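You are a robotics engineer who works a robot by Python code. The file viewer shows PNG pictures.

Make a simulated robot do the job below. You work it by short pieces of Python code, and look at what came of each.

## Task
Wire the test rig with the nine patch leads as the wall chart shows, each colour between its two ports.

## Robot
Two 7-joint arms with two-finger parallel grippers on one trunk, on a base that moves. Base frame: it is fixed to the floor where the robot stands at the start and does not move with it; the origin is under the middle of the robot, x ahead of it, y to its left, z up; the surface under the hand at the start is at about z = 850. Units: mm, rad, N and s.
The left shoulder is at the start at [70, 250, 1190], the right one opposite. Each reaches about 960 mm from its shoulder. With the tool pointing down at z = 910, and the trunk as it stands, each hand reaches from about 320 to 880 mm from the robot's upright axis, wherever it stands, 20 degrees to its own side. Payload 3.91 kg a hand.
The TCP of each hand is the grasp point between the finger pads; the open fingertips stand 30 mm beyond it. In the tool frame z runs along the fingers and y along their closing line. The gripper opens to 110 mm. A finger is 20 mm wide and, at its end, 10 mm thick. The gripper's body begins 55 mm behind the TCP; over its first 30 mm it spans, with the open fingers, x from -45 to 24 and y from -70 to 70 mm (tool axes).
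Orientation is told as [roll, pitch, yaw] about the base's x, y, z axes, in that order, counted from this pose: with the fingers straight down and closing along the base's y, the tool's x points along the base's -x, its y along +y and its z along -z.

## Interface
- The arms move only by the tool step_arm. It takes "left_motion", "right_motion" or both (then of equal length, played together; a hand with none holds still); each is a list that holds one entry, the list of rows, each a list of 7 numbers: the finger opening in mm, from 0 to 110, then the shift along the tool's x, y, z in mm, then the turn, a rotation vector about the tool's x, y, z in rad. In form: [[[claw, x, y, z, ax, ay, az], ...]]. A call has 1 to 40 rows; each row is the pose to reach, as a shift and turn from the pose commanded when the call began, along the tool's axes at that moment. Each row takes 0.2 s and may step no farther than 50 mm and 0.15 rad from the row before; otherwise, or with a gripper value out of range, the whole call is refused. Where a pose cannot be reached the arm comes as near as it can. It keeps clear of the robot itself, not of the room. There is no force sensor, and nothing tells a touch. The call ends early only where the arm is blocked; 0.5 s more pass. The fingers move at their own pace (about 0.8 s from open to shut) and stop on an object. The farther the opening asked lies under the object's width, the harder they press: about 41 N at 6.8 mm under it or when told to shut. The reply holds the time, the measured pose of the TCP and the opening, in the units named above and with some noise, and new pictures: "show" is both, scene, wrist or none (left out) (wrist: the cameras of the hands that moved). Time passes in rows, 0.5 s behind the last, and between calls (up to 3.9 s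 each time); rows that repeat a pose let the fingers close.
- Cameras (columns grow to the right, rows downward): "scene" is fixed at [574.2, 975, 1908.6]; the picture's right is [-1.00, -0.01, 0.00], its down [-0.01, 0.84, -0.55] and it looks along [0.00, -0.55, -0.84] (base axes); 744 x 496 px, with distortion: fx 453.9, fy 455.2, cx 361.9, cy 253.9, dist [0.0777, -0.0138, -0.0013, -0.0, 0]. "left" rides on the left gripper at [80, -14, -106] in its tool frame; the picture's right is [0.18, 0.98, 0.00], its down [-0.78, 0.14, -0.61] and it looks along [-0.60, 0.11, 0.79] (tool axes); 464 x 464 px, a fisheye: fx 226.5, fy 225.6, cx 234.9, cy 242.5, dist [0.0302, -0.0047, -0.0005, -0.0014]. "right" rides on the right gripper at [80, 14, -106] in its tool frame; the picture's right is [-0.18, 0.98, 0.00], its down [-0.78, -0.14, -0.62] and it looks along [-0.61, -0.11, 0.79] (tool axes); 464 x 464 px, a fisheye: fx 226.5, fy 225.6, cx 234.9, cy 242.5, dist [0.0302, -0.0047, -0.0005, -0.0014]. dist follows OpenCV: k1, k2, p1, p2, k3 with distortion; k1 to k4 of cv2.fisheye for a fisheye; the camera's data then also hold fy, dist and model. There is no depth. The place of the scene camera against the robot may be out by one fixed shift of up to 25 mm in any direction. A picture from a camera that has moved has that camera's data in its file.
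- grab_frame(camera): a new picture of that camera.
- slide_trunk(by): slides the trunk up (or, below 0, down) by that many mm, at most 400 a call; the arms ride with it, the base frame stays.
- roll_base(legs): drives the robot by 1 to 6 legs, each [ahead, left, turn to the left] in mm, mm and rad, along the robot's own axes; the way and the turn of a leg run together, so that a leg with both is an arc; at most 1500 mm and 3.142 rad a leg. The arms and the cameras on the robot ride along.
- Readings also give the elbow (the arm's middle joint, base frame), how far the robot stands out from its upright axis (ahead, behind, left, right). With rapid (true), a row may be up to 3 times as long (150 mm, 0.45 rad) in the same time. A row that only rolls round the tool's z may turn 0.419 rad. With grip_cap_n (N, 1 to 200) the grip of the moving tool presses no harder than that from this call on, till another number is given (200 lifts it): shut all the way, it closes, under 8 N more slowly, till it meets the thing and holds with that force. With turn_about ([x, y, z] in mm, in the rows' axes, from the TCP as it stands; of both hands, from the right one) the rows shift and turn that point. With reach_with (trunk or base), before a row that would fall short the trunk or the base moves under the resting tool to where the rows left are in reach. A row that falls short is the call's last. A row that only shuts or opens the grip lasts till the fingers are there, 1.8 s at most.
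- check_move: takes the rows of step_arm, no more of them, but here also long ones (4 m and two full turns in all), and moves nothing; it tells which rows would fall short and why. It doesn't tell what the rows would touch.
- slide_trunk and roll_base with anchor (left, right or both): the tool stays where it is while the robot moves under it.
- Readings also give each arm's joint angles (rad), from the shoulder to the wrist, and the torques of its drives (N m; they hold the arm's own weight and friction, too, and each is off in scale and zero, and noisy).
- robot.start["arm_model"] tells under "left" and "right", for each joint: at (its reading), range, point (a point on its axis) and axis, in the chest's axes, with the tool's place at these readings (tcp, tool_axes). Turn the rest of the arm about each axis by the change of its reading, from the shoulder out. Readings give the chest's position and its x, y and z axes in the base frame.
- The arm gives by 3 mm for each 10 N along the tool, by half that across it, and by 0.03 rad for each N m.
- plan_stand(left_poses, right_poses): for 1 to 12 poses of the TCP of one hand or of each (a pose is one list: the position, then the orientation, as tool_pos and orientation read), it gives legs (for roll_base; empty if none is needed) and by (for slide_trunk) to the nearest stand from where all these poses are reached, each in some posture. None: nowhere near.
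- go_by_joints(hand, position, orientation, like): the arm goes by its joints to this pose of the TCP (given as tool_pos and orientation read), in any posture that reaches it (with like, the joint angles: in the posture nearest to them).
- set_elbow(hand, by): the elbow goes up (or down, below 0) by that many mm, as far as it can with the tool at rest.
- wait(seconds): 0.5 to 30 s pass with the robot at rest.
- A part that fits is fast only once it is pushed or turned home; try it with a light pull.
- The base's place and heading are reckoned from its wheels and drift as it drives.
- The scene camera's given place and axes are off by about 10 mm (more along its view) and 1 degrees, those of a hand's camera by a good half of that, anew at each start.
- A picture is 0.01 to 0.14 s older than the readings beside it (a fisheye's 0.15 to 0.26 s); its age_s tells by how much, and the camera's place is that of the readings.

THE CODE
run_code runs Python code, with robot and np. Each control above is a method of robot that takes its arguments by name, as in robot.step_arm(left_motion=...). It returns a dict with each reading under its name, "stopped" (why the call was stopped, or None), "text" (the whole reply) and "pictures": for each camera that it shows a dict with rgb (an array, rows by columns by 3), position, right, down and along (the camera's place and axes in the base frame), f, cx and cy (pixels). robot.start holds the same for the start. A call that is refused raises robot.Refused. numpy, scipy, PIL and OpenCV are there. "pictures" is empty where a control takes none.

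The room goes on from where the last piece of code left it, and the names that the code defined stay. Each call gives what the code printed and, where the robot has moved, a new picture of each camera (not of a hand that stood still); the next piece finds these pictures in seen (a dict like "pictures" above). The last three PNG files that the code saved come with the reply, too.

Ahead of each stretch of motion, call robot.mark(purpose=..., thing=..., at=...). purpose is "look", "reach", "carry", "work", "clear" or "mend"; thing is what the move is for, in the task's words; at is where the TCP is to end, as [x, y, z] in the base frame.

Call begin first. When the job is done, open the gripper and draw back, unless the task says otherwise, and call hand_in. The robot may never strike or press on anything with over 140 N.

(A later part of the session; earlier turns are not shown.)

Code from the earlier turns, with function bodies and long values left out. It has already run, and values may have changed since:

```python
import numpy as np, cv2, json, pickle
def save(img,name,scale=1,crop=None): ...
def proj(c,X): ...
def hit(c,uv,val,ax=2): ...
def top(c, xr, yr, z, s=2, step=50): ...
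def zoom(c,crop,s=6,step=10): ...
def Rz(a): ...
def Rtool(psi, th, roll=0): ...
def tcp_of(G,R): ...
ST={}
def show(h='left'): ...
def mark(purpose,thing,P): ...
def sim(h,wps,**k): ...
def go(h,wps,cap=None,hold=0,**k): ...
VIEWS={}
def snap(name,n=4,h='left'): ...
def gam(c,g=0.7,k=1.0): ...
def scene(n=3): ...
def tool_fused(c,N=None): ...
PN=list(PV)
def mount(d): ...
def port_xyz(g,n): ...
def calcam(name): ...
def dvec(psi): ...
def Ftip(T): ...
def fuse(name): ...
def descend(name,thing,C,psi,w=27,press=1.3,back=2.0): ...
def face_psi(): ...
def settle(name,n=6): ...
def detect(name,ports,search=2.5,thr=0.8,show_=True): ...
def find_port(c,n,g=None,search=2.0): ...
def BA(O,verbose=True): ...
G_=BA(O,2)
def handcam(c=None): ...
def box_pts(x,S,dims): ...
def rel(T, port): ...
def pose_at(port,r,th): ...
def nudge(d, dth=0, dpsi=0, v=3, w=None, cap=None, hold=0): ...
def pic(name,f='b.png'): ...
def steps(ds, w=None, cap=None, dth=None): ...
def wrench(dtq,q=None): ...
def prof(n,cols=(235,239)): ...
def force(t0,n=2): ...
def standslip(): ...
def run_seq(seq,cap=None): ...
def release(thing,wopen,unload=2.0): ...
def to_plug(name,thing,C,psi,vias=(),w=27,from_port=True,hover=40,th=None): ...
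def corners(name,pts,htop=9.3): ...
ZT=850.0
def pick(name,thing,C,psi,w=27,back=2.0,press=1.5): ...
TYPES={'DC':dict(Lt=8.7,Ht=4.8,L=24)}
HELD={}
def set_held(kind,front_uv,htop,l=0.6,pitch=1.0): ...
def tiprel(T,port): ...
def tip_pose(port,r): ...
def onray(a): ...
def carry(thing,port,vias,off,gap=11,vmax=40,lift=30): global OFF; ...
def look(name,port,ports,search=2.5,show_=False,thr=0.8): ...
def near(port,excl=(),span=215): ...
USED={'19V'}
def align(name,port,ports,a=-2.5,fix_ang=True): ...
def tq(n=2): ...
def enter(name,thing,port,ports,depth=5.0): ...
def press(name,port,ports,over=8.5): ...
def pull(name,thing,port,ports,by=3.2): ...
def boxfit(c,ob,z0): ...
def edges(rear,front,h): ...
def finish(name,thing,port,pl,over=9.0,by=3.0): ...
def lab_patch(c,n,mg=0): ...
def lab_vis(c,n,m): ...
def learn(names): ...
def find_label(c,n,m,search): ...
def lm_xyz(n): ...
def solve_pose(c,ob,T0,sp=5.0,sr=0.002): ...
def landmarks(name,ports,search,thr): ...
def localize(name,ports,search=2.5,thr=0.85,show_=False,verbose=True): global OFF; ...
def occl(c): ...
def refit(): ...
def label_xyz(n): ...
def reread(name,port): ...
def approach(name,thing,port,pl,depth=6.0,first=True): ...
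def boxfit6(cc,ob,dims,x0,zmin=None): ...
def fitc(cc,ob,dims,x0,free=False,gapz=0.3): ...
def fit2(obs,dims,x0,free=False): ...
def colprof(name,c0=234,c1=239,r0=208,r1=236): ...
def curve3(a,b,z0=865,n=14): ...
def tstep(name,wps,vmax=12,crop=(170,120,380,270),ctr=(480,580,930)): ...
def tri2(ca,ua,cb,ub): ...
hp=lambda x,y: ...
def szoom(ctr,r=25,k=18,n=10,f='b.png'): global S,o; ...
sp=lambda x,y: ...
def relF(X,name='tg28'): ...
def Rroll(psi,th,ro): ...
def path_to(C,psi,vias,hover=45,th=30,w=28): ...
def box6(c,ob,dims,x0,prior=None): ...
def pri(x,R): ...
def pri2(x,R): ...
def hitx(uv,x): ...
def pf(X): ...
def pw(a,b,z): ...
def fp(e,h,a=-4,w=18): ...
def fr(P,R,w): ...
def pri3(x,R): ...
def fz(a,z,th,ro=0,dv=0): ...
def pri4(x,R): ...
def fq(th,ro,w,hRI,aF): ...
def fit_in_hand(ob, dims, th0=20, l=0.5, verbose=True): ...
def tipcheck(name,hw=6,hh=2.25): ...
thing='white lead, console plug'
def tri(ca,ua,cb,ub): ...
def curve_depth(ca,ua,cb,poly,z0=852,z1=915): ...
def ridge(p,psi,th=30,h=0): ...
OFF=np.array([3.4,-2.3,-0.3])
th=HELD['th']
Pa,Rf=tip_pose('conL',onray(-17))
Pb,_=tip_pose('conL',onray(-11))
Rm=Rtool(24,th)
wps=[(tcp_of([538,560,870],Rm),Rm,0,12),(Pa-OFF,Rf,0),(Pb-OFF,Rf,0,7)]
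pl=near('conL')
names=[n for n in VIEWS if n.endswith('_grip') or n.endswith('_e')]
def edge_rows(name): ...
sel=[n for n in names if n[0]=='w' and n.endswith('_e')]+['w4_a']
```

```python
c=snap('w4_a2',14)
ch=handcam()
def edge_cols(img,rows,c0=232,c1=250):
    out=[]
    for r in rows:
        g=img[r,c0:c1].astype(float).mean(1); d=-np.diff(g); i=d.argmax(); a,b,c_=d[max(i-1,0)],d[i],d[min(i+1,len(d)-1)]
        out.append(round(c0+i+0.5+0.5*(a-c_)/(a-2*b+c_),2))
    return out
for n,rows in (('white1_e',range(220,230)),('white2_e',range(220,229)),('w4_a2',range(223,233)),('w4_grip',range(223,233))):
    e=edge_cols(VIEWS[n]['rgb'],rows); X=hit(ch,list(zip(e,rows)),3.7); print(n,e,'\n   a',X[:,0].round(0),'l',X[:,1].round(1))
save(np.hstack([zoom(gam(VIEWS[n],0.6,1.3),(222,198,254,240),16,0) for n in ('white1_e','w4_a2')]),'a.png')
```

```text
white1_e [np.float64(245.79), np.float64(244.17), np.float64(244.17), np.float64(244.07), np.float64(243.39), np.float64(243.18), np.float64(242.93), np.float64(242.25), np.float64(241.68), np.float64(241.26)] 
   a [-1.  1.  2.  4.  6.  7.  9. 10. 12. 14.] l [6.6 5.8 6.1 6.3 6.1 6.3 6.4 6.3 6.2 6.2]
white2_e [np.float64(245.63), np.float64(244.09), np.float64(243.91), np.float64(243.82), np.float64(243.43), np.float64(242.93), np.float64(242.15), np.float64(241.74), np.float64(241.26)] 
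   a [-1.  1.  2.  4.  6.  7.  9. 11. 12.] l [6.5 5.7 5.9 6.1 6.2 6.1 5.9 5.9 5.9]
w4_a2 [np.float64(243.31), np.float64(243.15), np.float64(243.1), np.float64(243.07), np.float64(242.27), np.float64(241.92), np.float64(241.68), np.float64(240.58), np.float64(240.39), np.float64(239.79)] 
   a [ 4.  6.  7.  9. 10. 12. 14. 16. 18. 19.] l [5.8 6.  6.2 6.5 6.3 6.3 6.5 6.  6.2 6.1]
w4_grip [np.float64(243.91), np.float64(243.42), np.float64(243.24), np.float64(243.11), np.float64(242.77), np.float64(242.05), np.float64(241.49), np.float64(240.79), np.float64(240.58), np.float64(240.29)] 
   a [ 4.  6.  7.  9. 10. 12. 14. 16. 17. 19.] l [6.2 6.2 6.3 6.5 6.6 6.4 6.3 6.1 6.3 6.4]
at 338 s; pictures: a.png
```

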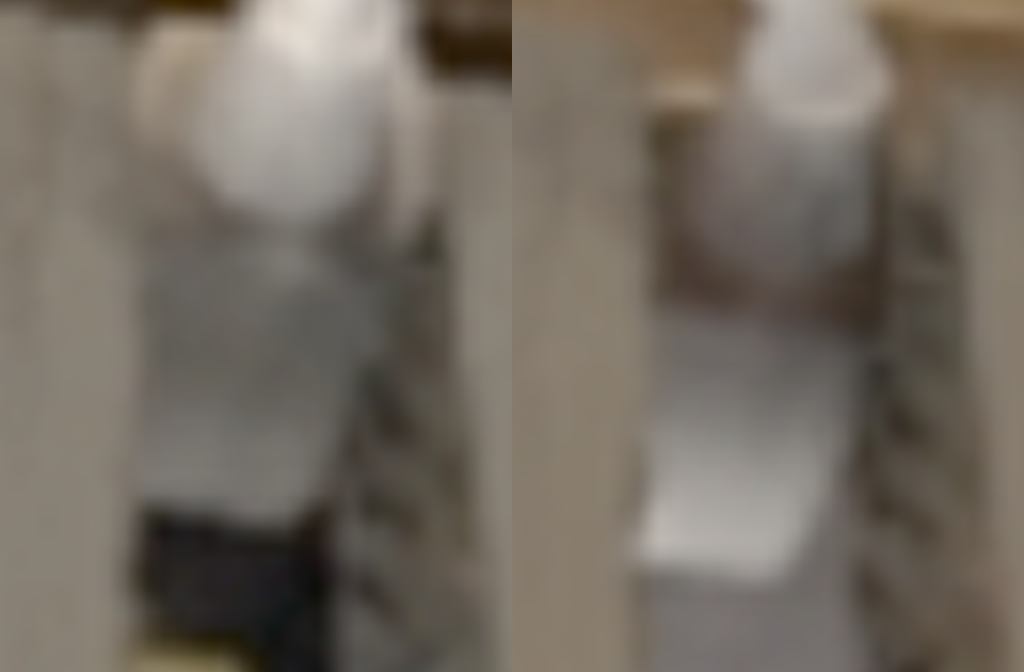

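```python
set_held('RCA',(236,233.9),4.0,pitch=1); reread('w4_a','conL')
ok=approach('w4',thing,'conL',pl,6.0); print(ok)
```

```text
shoulder a 23.2 tip [35.68  0.6  -1.62] slope 0.44
[-13.87   0.67   4.83] [ 0.05 30.78 -0.19]
w4_b n 15 median 0.04 max 0.11 [] OFF [ 3.5 -2.3 -0.4] drot [ 0.0008 -0.0002 -0.    ]
  tip [-2.17 -0.46  0.75] off ray [-0.46 -0.21] ang [ 0.05 30.81 -0.19] w 10.7
w4_c n 15 median 0.06 max 0.12 [] OFF [ 3.3 -1.9  0.4] drot [ 0.001  -0.0002  0.0007]
  tip [ 5.37  0.14 -0.51] off ray [0.14 1.85] ang [ 0.16 30.71 -0.17] w 10.7
  force [ 4.2 -0.5 -1.9]
True
at 342 s; pictures: scene, left, b.png
```

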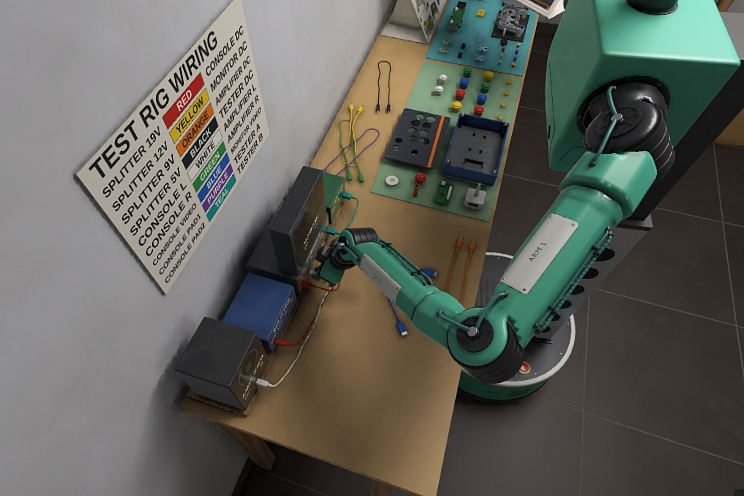

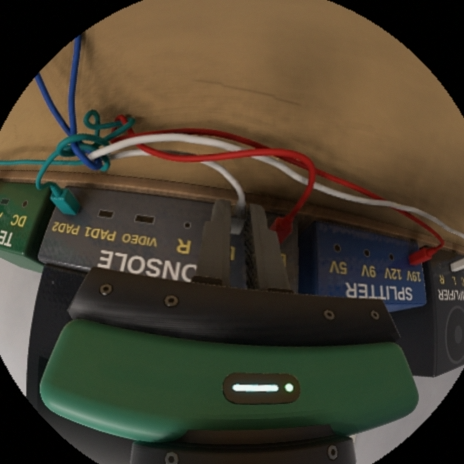

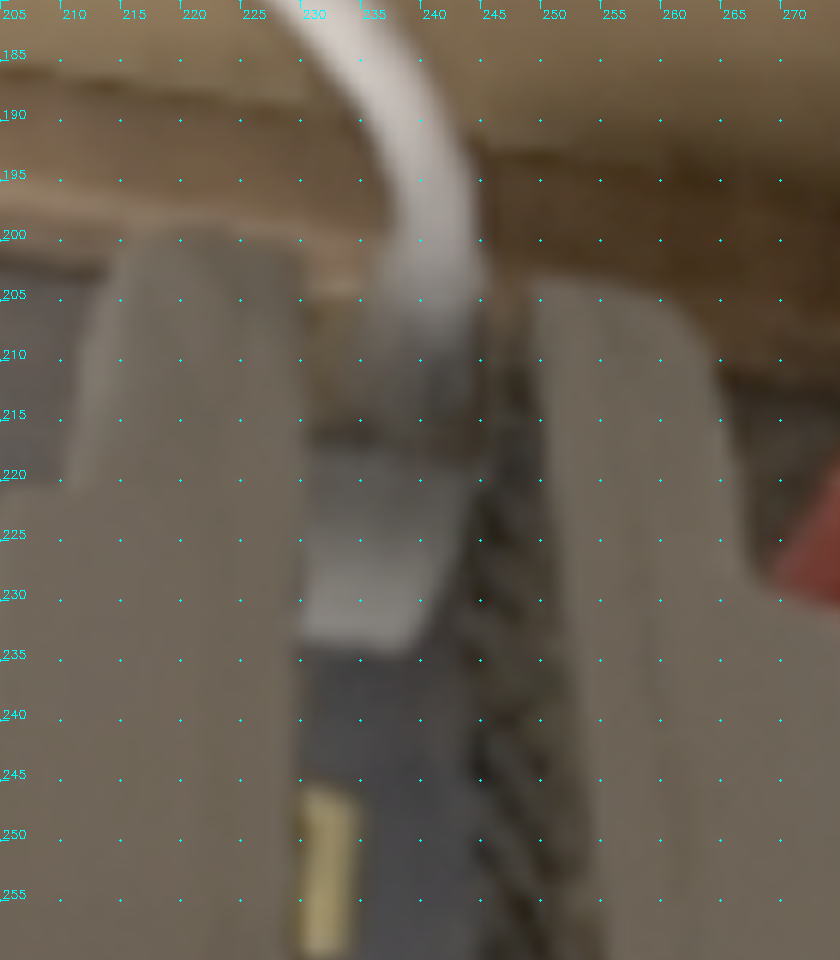

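```python
ok=finish('w4',thing,'conL',pl,over=8.0); print(ok,USED)
S=scene(12); save(top(gam(S),(150,600),(260,720),ZT+6,2.4,20),'a.png')
```

```text
w4_d n 16 median 0.07 max 0.11 [] OFF [ 3.8 -1.8 -1. ] drot [ 0.0001 -0.0001  0.0008]
  tip [11.93  0.12 -0.47] off ray [0.12 4.78] ang [ 0.23 29.78 -0.11] w 10.7
  expected home 13.7 force [23.6 -0.9 -6. ]
w4_e n 16 median 0.06 max 0.22 [] OFF [ 2.2 -2.4 -0.5] drot [ 0.0017 -0.      0.0006]
  tip [11.77  0.12 -0.34] off ray [0.12 4.84] ang [ 0.1  31.04 -0.16] w 10.7
  moved by -0.15 force [-1.8 -1.  -2.1]
HOLDS
True {'conL', '19V', 'PAD2', 'tB', 'ampL', 'conDC'}
at 345 s; pictures: scene, left, b.png, a.png
```

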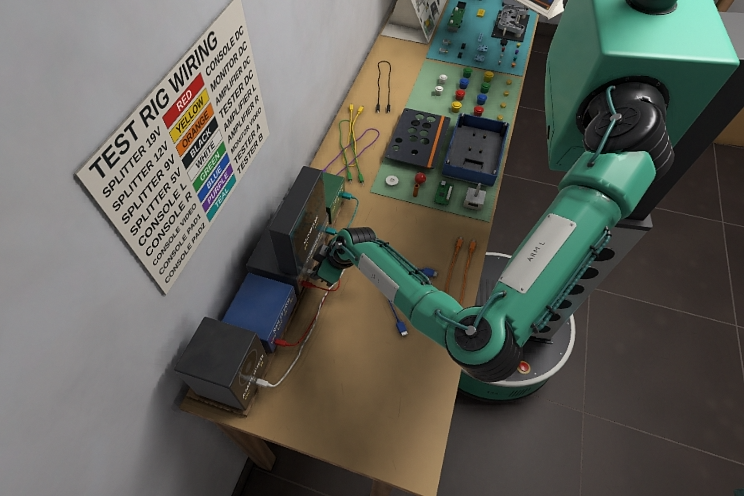

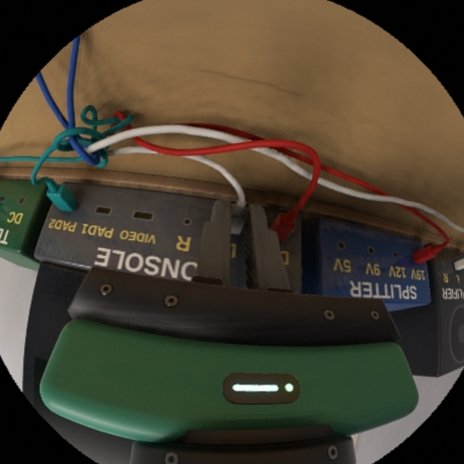

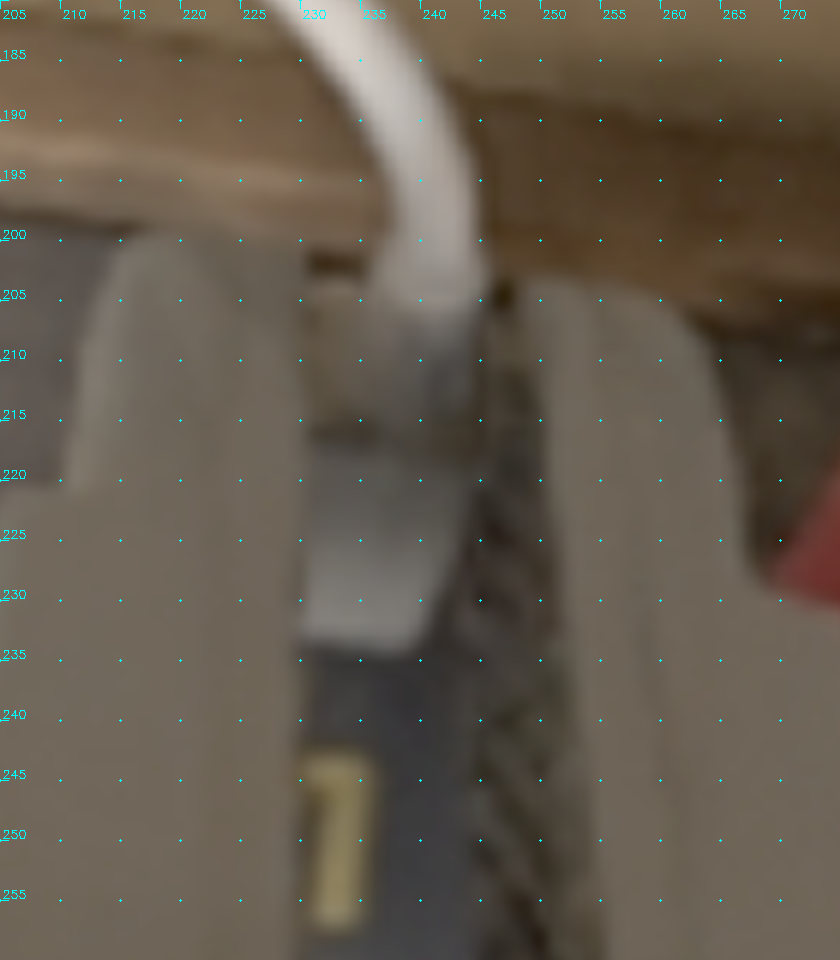

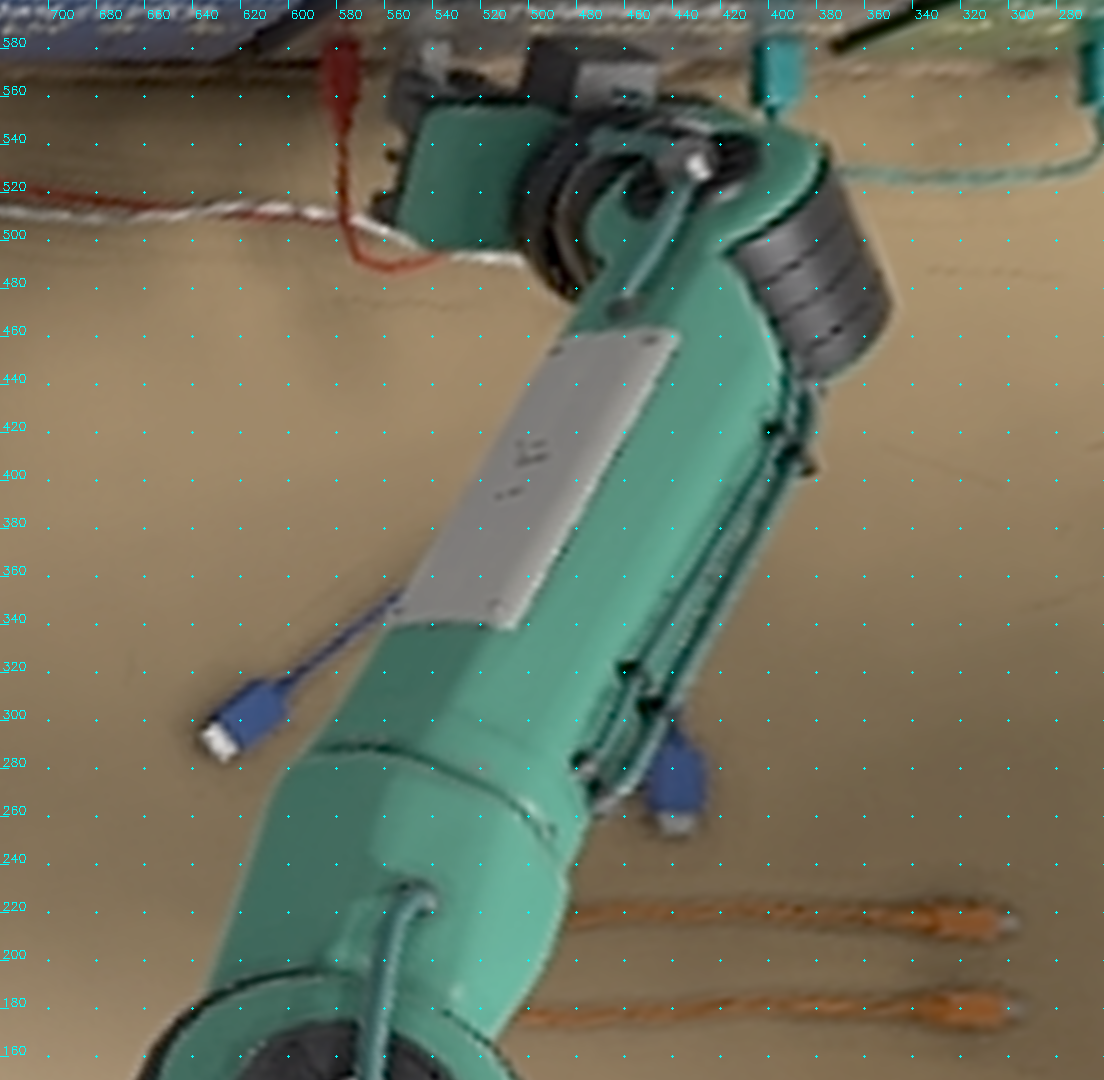

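```python
def front_row(name,col=235,r0=226,r1=240):
    g=VIEWS[name]['rgb'].astype(float)[r0:r1,col-2:col+3].mean(1); d=np.abs(np.diff(g,axis=0)).sum(1); i=d.argmax(); a,b,c_=d[i-1],d[i],d[i+1]
    return r0+i+0.5+0.5*(a-c_)/(a-2*b+c_)
def zhit(name,port,uv):
    cc=calcam(name); o_=cc['position']; X=hit(cc,[uv],o_[2]-40)[0]; Rf=Rz(np.radians(face_psi())); a=Rf.T@(o_-port_xyz(G_,port)); d=Rf.T@(X-o_); return (a-d*a[0]/d[0]).round(2)
for n,p in (('white1_e','ampL'),('white2_e','conL'),('w4_d','conL'),('w4_e','conL'),('red1_e','19V'),('red2_e','conDC'),('teal1_e','PAD2'),('t0B_e','tB'),('t1_e','PAD2')):
    r_=front_row(n); print(n,round(r_,2),zhit(n,p,(235,r_)))
```

```text
white1_e 230.02 [0.   1.58 5.19]
white2_e 229.32 [0.   1.41 5.23]
w4_d 233.58 [0.   2.52 4.78]
w4_e 233.61 [0.   2.58 4.56]
red1_e 230.71 [0.   1.98 2.87]
Traceback (most recent call last):
  File "code206", line 7, in <module>
    r_=front_row(n); print(n,round(r_,2),zhit(n,p,(235,r_)))
  File "code206", line 2, in front_row
    g=VIEWS[name]['rgb'].astype(float)[r0:r1,col-2:col+3].mean(1); d=np.abs(np.diff(g,axis=0)).sum(1); i=d.argmax(); a,b,c_=d[i-1],d[i],d[i+1]
                                                                                                                                        ~^^^^^
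IndexError: index 13 is out of bounds for axis 0 with size 13
at 345 s; pictures: none, as the robot has not moved
```

```python
print(HELD['cmd'],HELD['home'])
tgt=np.array([11.9+11.5,HELD['cmd'][1],HELD['cmd'][2]+0.9]); d=tgt-HELD['cmd']
mark('work',thing,ST['left']['P']-OFF)
steps([[d[0]*f,0,d[2]*min(1,2*f)] for f in (0.25,0.5,0.7,0.87,1)]); HELD['cmd']=tgt
r=look('w4_f','conL',pl); print(force(HELD['t0']),zhit('w4_f','conL',(235,front_row('w4_f')))); HELD['home']=r[0]
r=pull('w4_g',thing,'conL',pl,3.6); print(zhit('w4_g','conL',(235,front_row('w4_g'))),front_row('w4_g'))
```

```text
[ 8.92651048  0.13918307 -0.70870436] 11.926510475032126
w4_f n 16 median 0.04 max 0.09 [] OFF [ 3.4 -1.5 -1. ] drot [ 0.0003 -0.0001  0.0015]
  tip [11.96  0.12 -0.51] off ray [0.12 4.75] ang [ 0.01 29.45 -0.18] w 10.7
[26.5  0.9 -5.3] [0.   2.56 4.84]
w4_g n 16 median 0.06 max 0.22 [] OFF [ 3.5 -2.3 -0.3] drot [0.0014 0.0001 0.0015]
  tip [11.79  0.13 -0.31] off ray [0.13 4.87] ang [ 0.1  31.07 -0.17] w 10.7
  moved by -0.17 force [-4.4 -0.6 -0.4]
[0.   2.59 4.58] 233.60454545454544
at 348 s; pictures: scene
```

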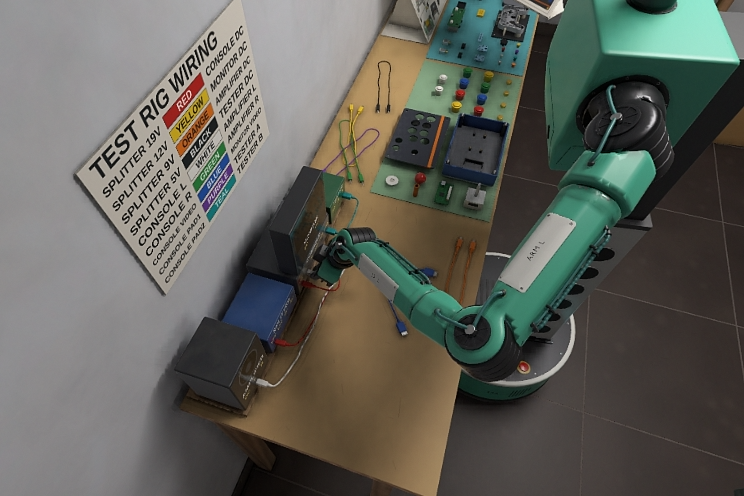

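```python
s=ST['left']
X=hit(S,proj(S,[(310,606,856),(291,629,856)]),857); print(X.round(1))
sim('left',path_to((301,617),130,[((470,595,955),40),((370,625,950),95)],hover=40,w=36))
sim('left',path_to((301,617),115,[((470,595,955),40),((370,625,950),90)],hover=40,w=36))
```

```text
[[310.  606.5 857. ]
 [291.  629.5 857. ]]
sim rows 23 q end [ 0.56  1.02 -1.09  1.97  0.89 -1.89  2.99] min margin 0.00 err 0.0
sim rows 21 q end [ 0.55  1.04 -1.13  2.04  0.76 -1.86  2.8 ] min margin 0.12 err 0.0
at 348 s; pictures: none, as the robot has not moved
```

```python
release(thing,21)
thing='blue lead, console plug'
c=to_plug('b1',thing,(301,617),120,vias=[((470,595,955),40),((370,625,950),90)],w=38,hover=40)
save(zoom(gam(c,0.6),(0,0,464,464),2.2,50),'a.png')
```

```text
sim rows 22 q end [ 0.56  1.03 -1.12  2.02  0.8  -1.88  2.86] min margin 0.10 err 0.0
left t 353.8 P [308.6 603.2 921. ] G [301.1 616.3 895.1] psi,th,roll [119.86  30.14   0.  ] w 37.6 q [ 0.57  1.03 -1.14  2.03  0.81 -1.89  2.88] el [  90.  763. 1170.] chest z 1350.0
at 354 s; pictures: scene, left, b.png, a.png
```

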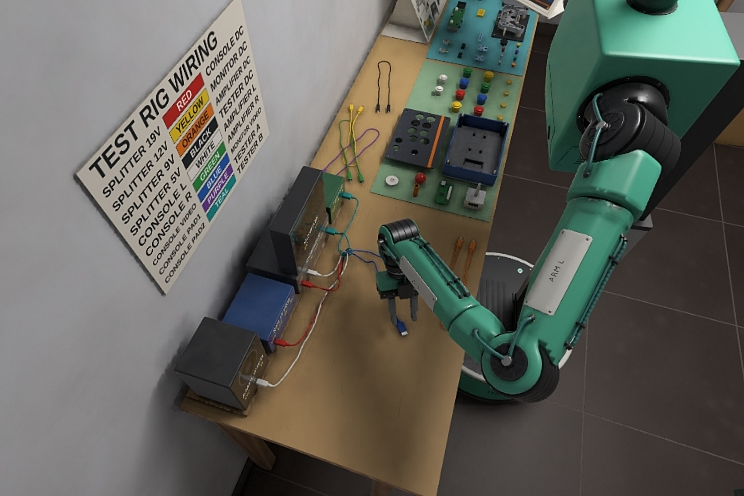

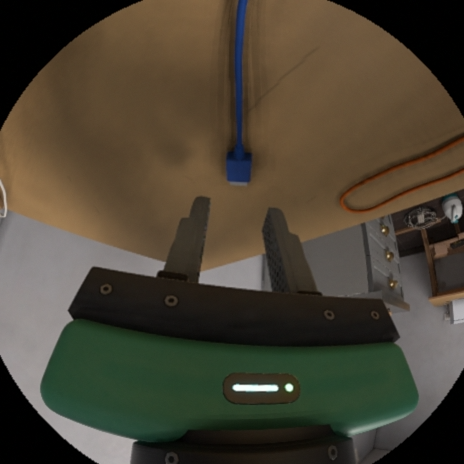

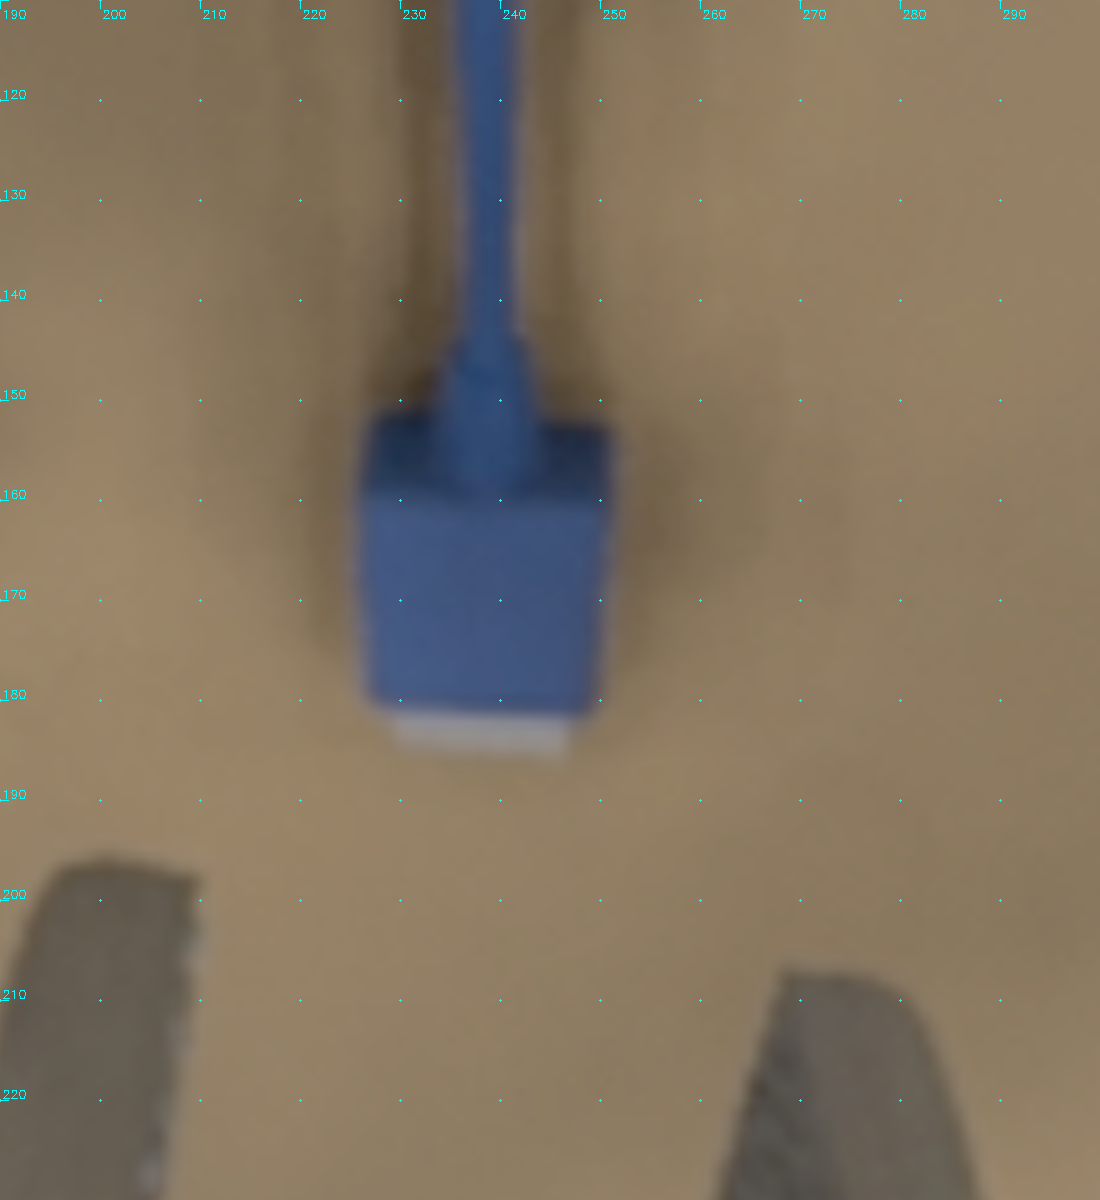

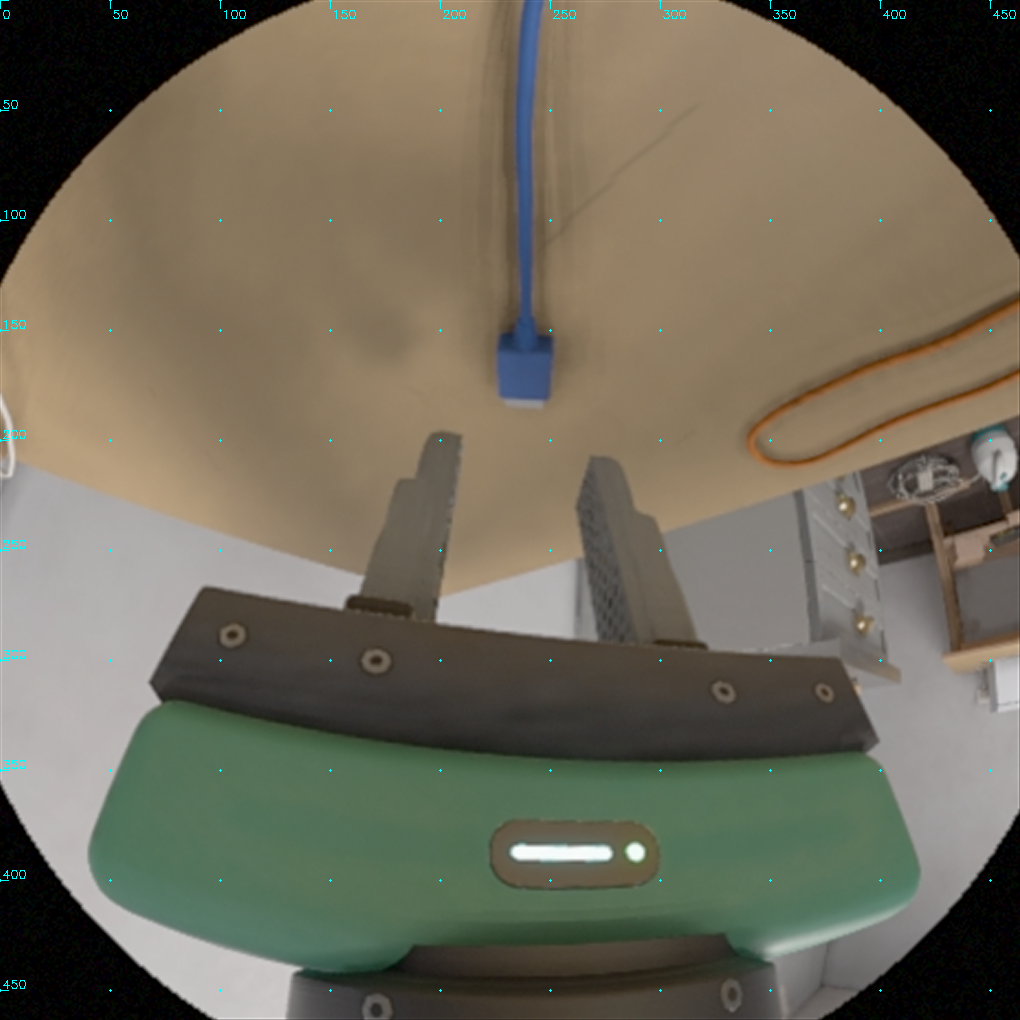

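```python
cc=calcam('b1_pre')
obb=[((-1,-1,1),(225.5,159.3)),((-1,1,1),(251,160.7)),((1,-1,1),(226.7,180.7)),((1,1,1),(249.3,182)),((-1,-1,-1),(227,151.2)),((-1,1,-1),(251.3,152.7))]
xb=boxfit(cc,obb,850)
Ht=xb[5]/2; tp=hit(cc,[(229.3,184.8),(247,186)],850+Ht+2.3); print('tip',((tp-[xb[0],xb[1],0])@Rz(xb[2])).round(1))
print(ST['left']['q'])
```

```text
box [303.96 614.96   2.26  25.35  18.17   8.38] psi 129.3 res 0.18
tip [[ 20.7  -7.5 856.5]
 [ 20.7   7.5 856.5]]
[ 0.571  1.031 -1.136  2.03   0.806 -1.885  2.875]
at 354 s; pictures: none, as the robot has not moved
```

```python
TYPES['HDMI']=dict(Lt=8.0,Ht=4.7,L=26)
pick('b1',thing,xb[:2],124,w=32,back=2.0)
print(colprof('b1_grip').round(0))
```

```text
left t 355.8 P [314.4 600.5 882.3] G [305.9 612.9 856.4] psi,th,roll [124.16  30.25   0.2 ] w 32.2 q [ 0.55  0.98 -1.16  1.92  0.79 -1.83  2.92] el [  97.  757. 1150.] chest z 1350.0
F cmd [305.08 613.3  853.5 ] F meas [305.82 612.86 855.58] [124.19  30.29   0.21] [10.77 10.42  6.49  4.55 -0.06  0.04  0.23]
grip [306.85 613.13 855.53] [124.13  29.93   0.04] w 17.8
[25. 25. 24. 25. 24. 27. 33. 41. 46. 48. 49. 49. 50. 50. 52. 53. 54. 55. 56. 56. 56. 55. 63. 87. 86. 78. 74. 74.]
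at 357 s; pictures: scene, left, a.png
```

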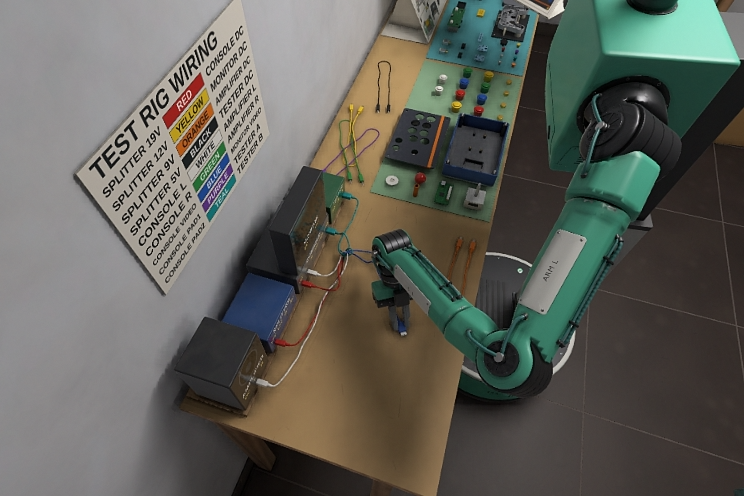

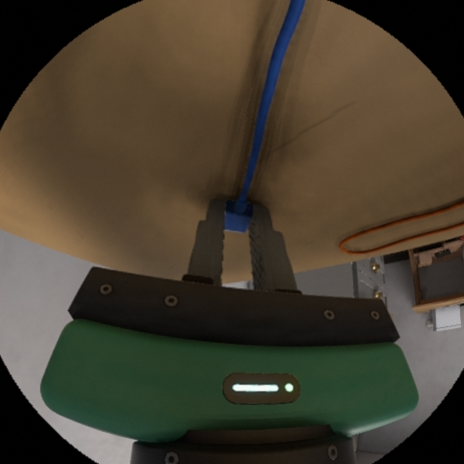

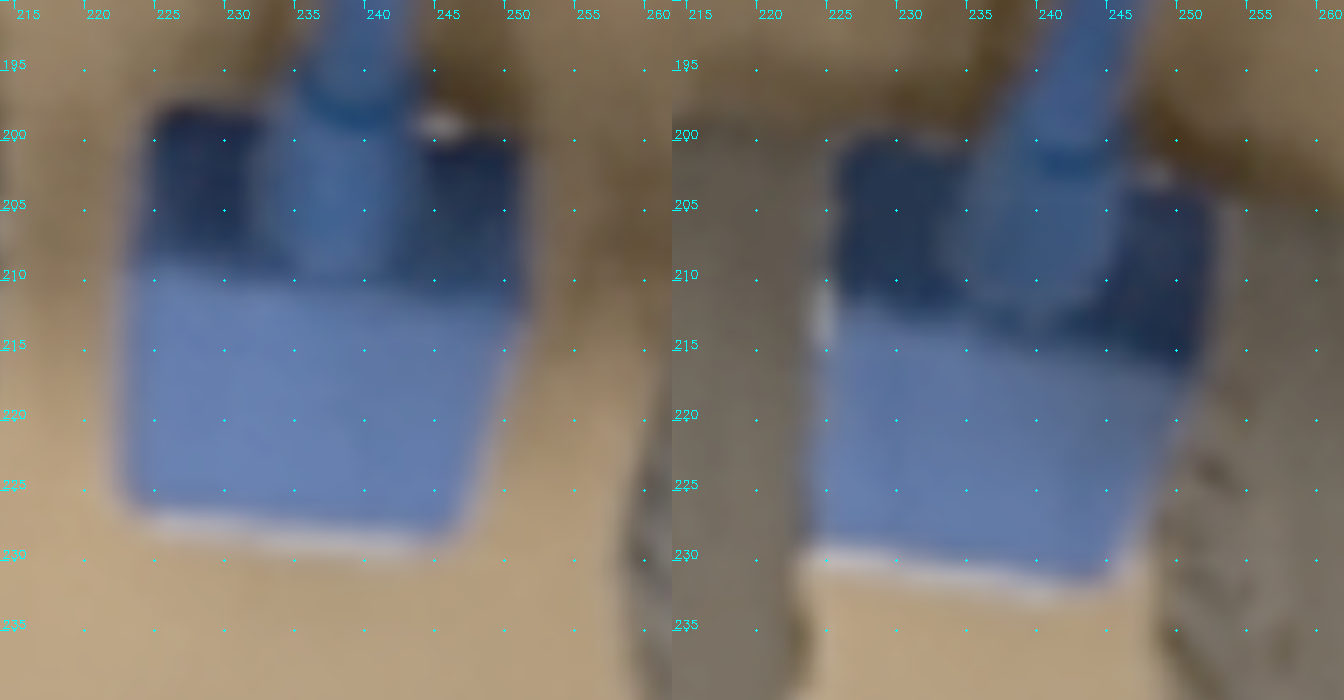

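```python
for n in ('teal1_down','teal1_grip','b1_down','b1_grip','white1_down','white1_grip'):
    print(n,colprof(n,r0=206,r1=236).round(0).astype(int).tolist(),Ftip(tool_fused(VIEWS[n])).round(1))
edges((236,210.3),(236,227.7),3.5); edges((236,214.3),(236,230.5),3.5)
print(zhit('teal1_e','PAD2',(235,front_row('teal1_e',r1=236))),front_row('teal1_e',r1=236),zhit('t0B_e','tB',(235,front_row('t0B_e',r1=236))),zhit('t1_e','PAD2',(235,235.2)))
```

```text
teal1_down [34, 34, 35, 33, 32, 37, 40, 42, 43, 43, 43, 42, 42, 42, 42, 42, 43, 45, 45, 45, 45, 46, 50, 66, 83, 69, 62, 62, 63, 65] [381.1 857.3 854.8]
teal1_grip [32, 33, 32, 31, 28, 26, 29, 32, 37, 41, 41, 41, 40, 40, 41, 41, 42, 42, 43, 44, 44, 44, 44, 58, 79, 73, 64, 61, 62, 63] [381.3 856.  854.9]
b1_down [35, 35, 35, 35, 36, 45, 51, 54, 56, 56, 57, 58, 59, 58, 59, 60, 61, 61, 61, 60, 60, 66, 83, 91, 77, 73, 74, 74, 75, 77] [305.8 612.9 855.6]
b1_grip [24, 25, 25, 25, 24, 25, 24, 27, 33, 41, 46, 48, 49, 49, 50, 50, 52, 53, 54, 55, 56, 56, 56, 55, 63, 87, 86, 78, 74, 74] [306.9 613.1 855.5]
white1_down [48, 48, 51, 60, 69, 75, 78, 81, 81, 81, 81, 83, 85, 89, 94, 97, 100, 102, 104, 105, 106, 99, 85, 73, 71, 72, 72, 72, 73, 73] [367.7 741.7 854.5]
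white1_grip [42, 43, 43, 42, 40, 36, 32, 40, 55, 69, 75, 77, 78, 79, 82, 83, 86, 89, 93, 96, 98, 99, 101, 103, 98, 79, 72, 72, 73, 73] [368.2 742.7 854.3]
rear a -11.3 front a 13.5 L 24.7
rear a -6.2 front a 18.2 L 24.4
[0.   1.49 4.9 ] 229.59574468085106 [0.   1.42 5.14] [0.   2.01 4.78]
at 357 s; pictures: none, as the robot has not moved
```

```python
TYPES['HDMI']=dict(Lt=8.0,Ht=4.8,L=26)
set_held('HDMI',(236,230.5),4.0,pitch=1.2)
def carry2(thing,port,vias,off,gap=11,vmax=35,lift=30,over=(8,24)):
    global OFF
    OFF=np.array(off,float); s=ST['left']; th=HELD['th']
    wps=[(s['P']+[0,0,lift],s['R'],0,20)]+[(tcp_of(f,Rtool(p,th)),Rtool(p,th),0) for f,p in vias]
    Pa,Rf=tip_pose(port,onray(-gap-over[0])+[0,0,over[1]]); Pb,_=tip_pose(port,onray(-gap))
    wps+=[(Pa-OFF,Rf,0),(Pb-OFF,Rf,0,11)]
    sim('left',wps,vmax=vmax)
    mark('carry',thing,tip_pose(port,[HELD['Lt'],0,0])[0]-OFF); go('left',wps,vmax=vmax); show()
fuse('b1_grip')
carry2(thing,'conV',[((375,640,935),75),((465,590,960),25),((520,520,950),3)],(3.5,-3.8,-0.2))
pl=near('conV'); r=look('b1_a','conV',pl,5,True); pic('b1_a')
szoom((470,540,860),r=95,k=5.5,f='a.png')
```

```text
shoulder a 17.2 tip [25.15  0.6  -0.97] slope 0.46
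sim rows 24 q end [ 0.78  0.87 -1.29  1.84  0.55 -1.02  0.98] min margin 0.10 err 0.0
left t 362.4 P [527.2 487.7 914. ] G [542.7 487.7 888.3] psi,th,roll [ 0.25 31.11 -0.15] w 17.8 q [ 0.89  0.89 -1.44  1.85  0.56 -0.98  1.06] el [ 178.  743. 1187.] chest z 1351.0
b1_a n 12 median 0.07 max 0.12 [] OFF [ 2.9 -3.9  0.2] drot [ 0.0001 -0.0002  0.0013]
  tip [-12.04  -0.22   2.77] off ray [-0.22 -2.79] ang [-0.07 31.19 -0.12] w 17.8
at 363 s; pictures: scene, left, ports.png, b.png, a.png
```

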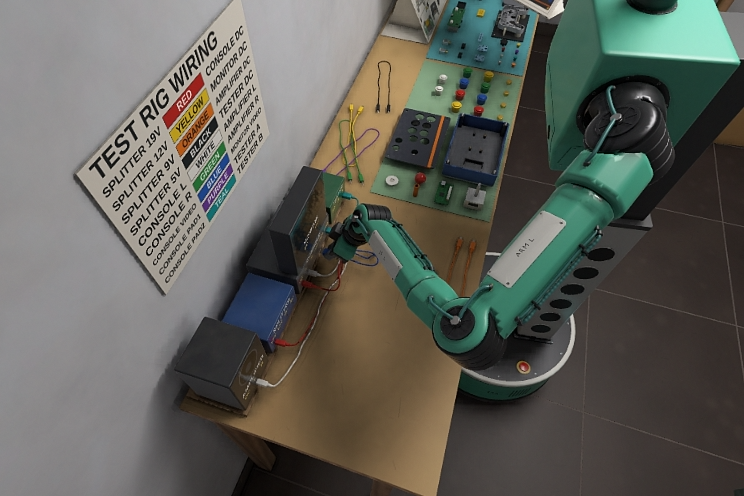

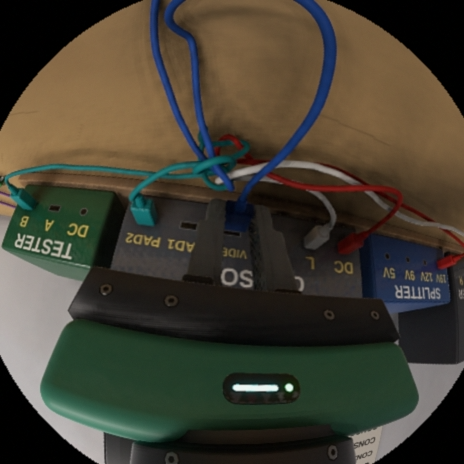

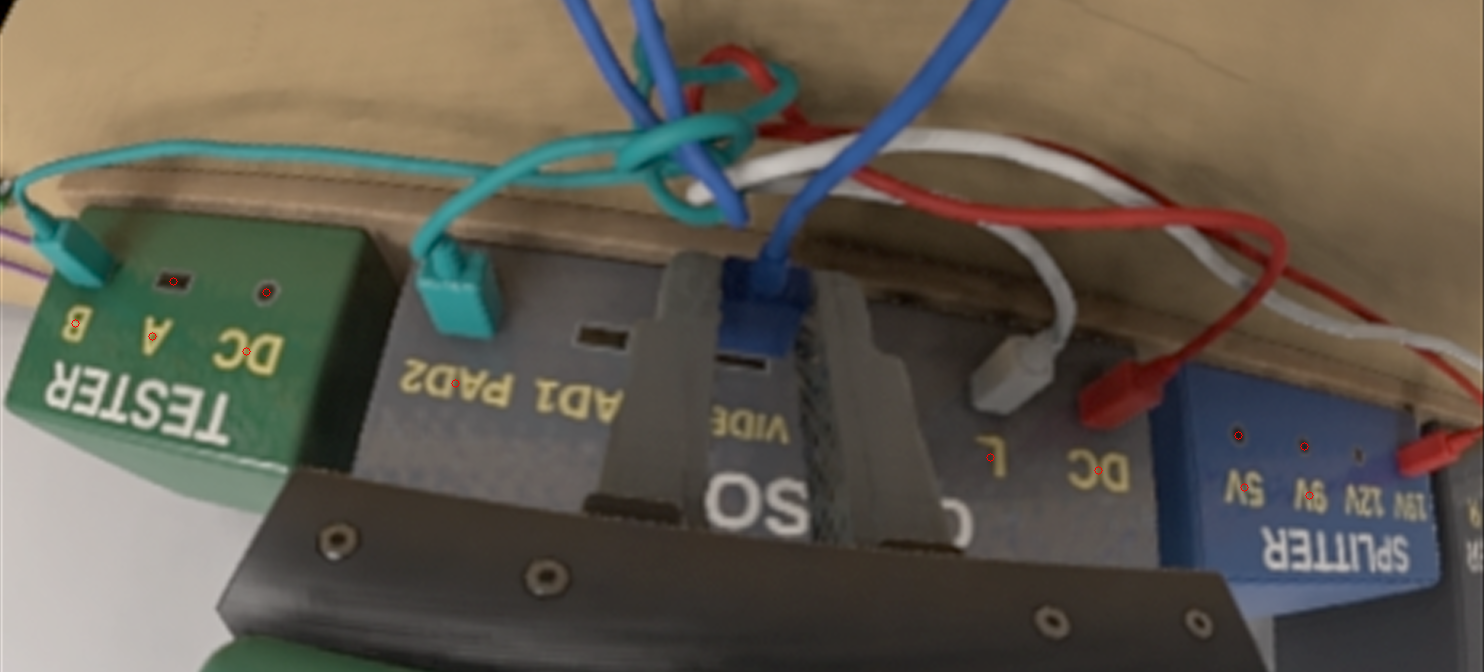

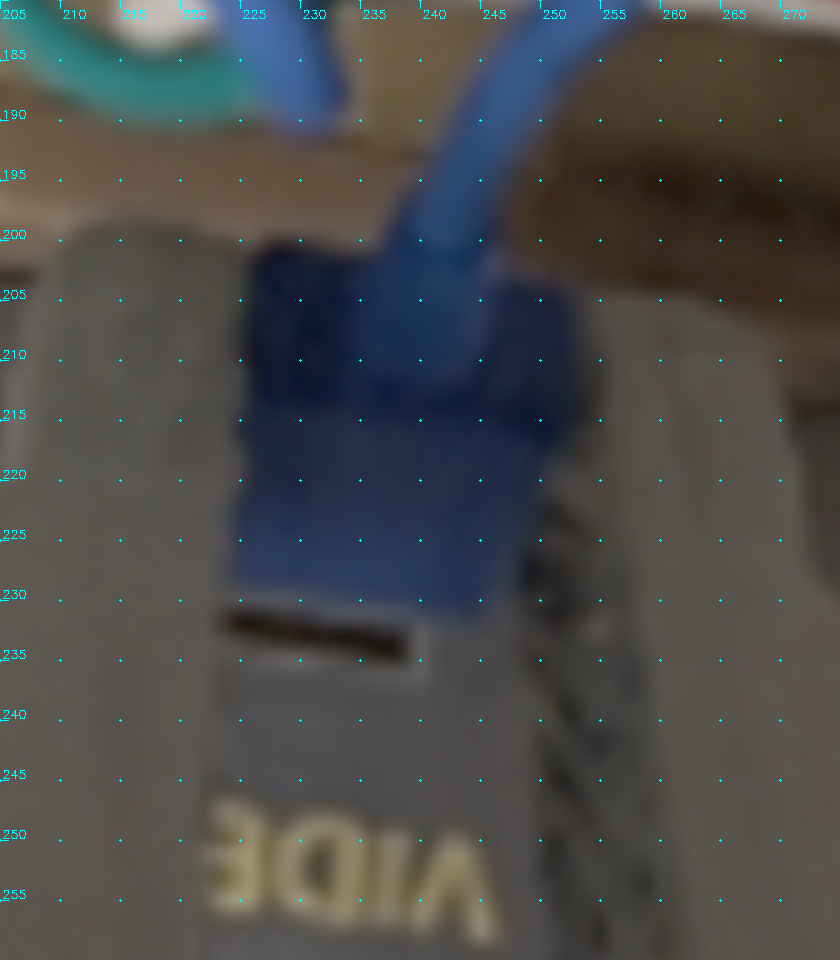

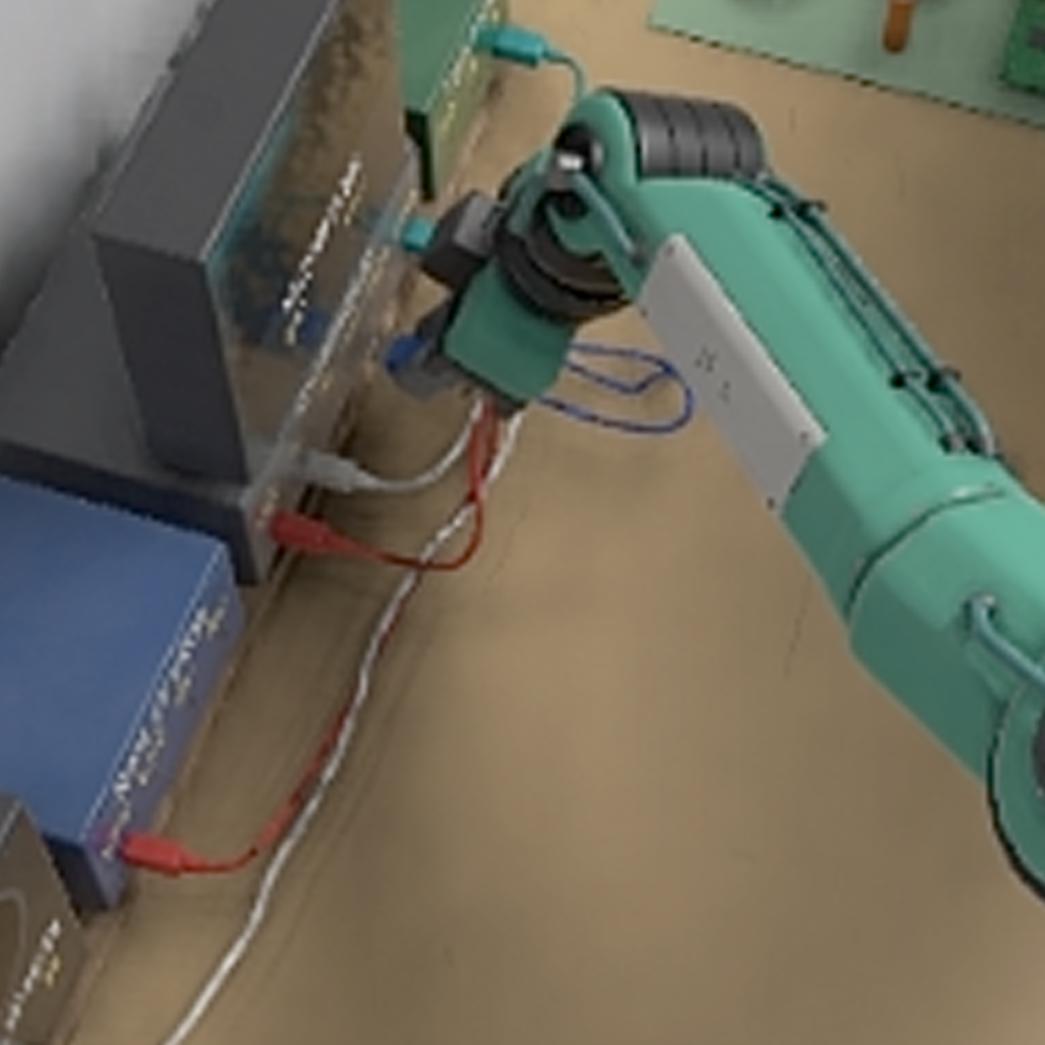

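```python
ok=approach('b1',thing,'conV',pl,6.0); print(ok)
if ok and HELD['r'][0]>2.4: ok=finish('b1',thing,'conV',pl); print(ok,USED)
```

```text
b1_b n 12 median 0.06 max 0.12 [] OFF [ 4.2 -4.5 -0.4] drot [ 0.0008 -0.      0.0015]
  tip [-1.81 -0.74  0.63] off ray [-0.74 -0.21] ang [-0.1  30.84 -0.16] w 17.8
b1_c n 12 median 0.07 max 0.14 [] OFF [ 4.3 -3.9 -0.3] drot [ 0.0004 -0.0003  0.0021]
  tip [ 1.79 -0.11  0.54] off ray [-0.11  1.37] ang [-0.19 30.84 -0.21] w 17.8
  force [ 7.3  1.4 -3.5]
True
at 366 s; pictures: scene, left, b.png
```

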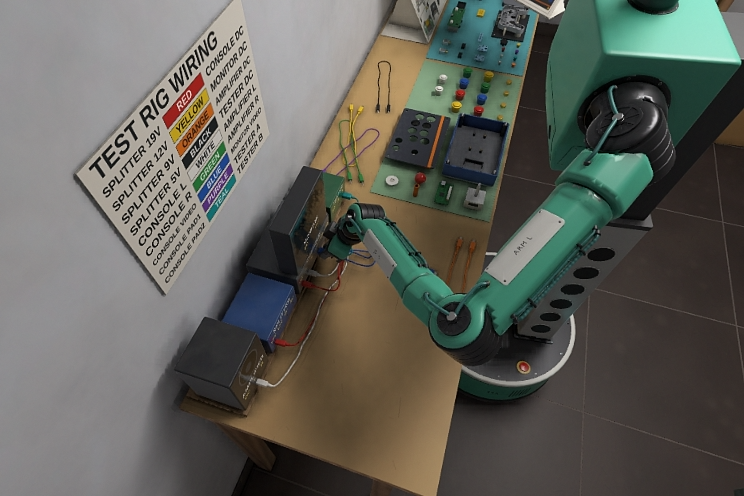

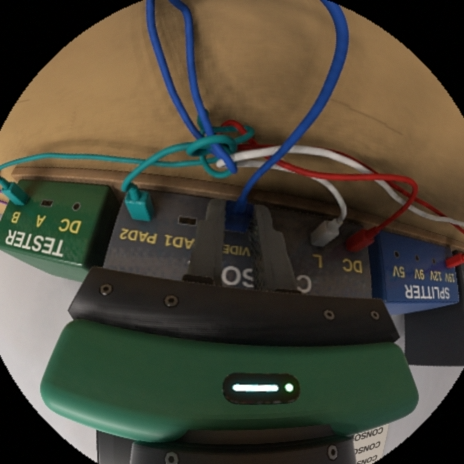

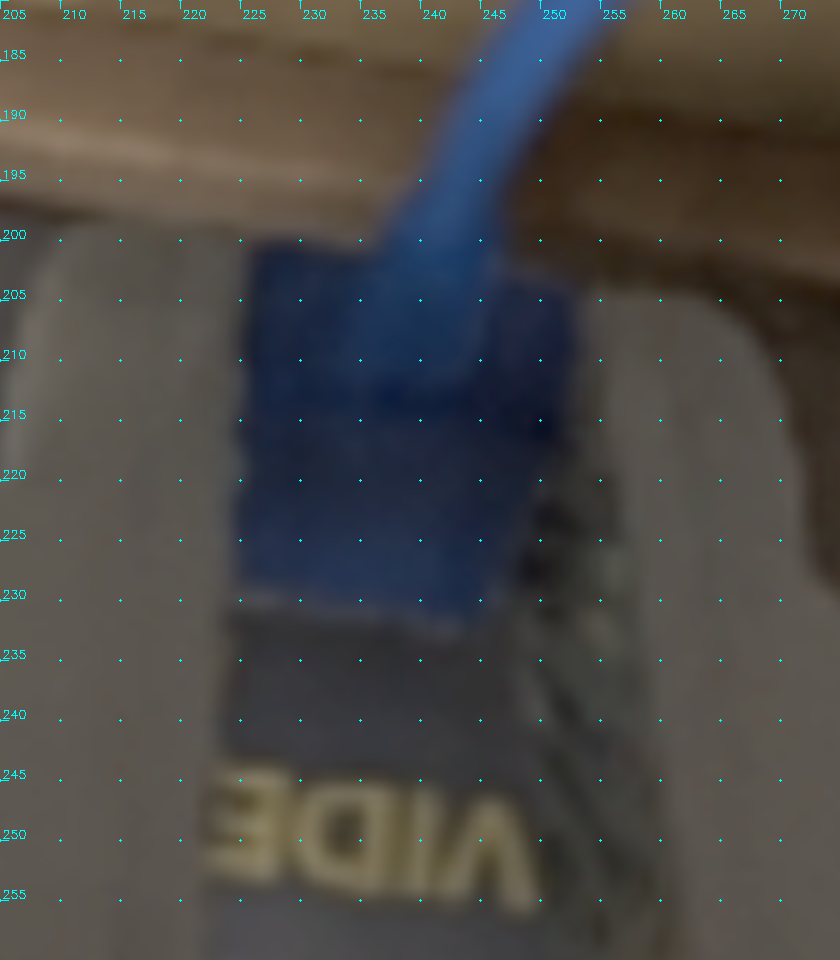

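```python
ok=finish('b1',thing,'conV',pl); print(ok,USED); print(zhit('b1_e','conV',(235,230.4)))
S=scene(12); save(top(gam(S),(130,600),(260,720),ZT+6,2.3,20),'a.png')
```

```text
b1_d n 12 median 0.06 max 0.18 [] OFF [ 4.9 -4.6  0.1] drot [-0.0004 -0.0004  0.0005]
  tip [6.57 0.04 0.6 ] off ray [0.04 3.64] ang [-0.17 30.16 -0.15] w 17.8
  expected home 6.8 force [16.5  0.5 -2.4]
b1_e n 12 median 0.11 max 0.22 [] OFF [ 3.6 -3.9 -0.6] drot [ 0.0003 -0.0003  0.0021]
  tip [6.38 0.04 0.68] off ray [0.04 3.63] ang [-0.11 31.52 -0.08] w 17.7
  moved by -0.19 force [-7.5 -0.7 -0.8]
HOLDS
True {'conL', '19V', 'PAD2', 'conV', 'tB', 'ampL', 'conDC'}
[0.   1.69 4.68]
at 369 s; pictures: scene, left, b.png, a.png
```

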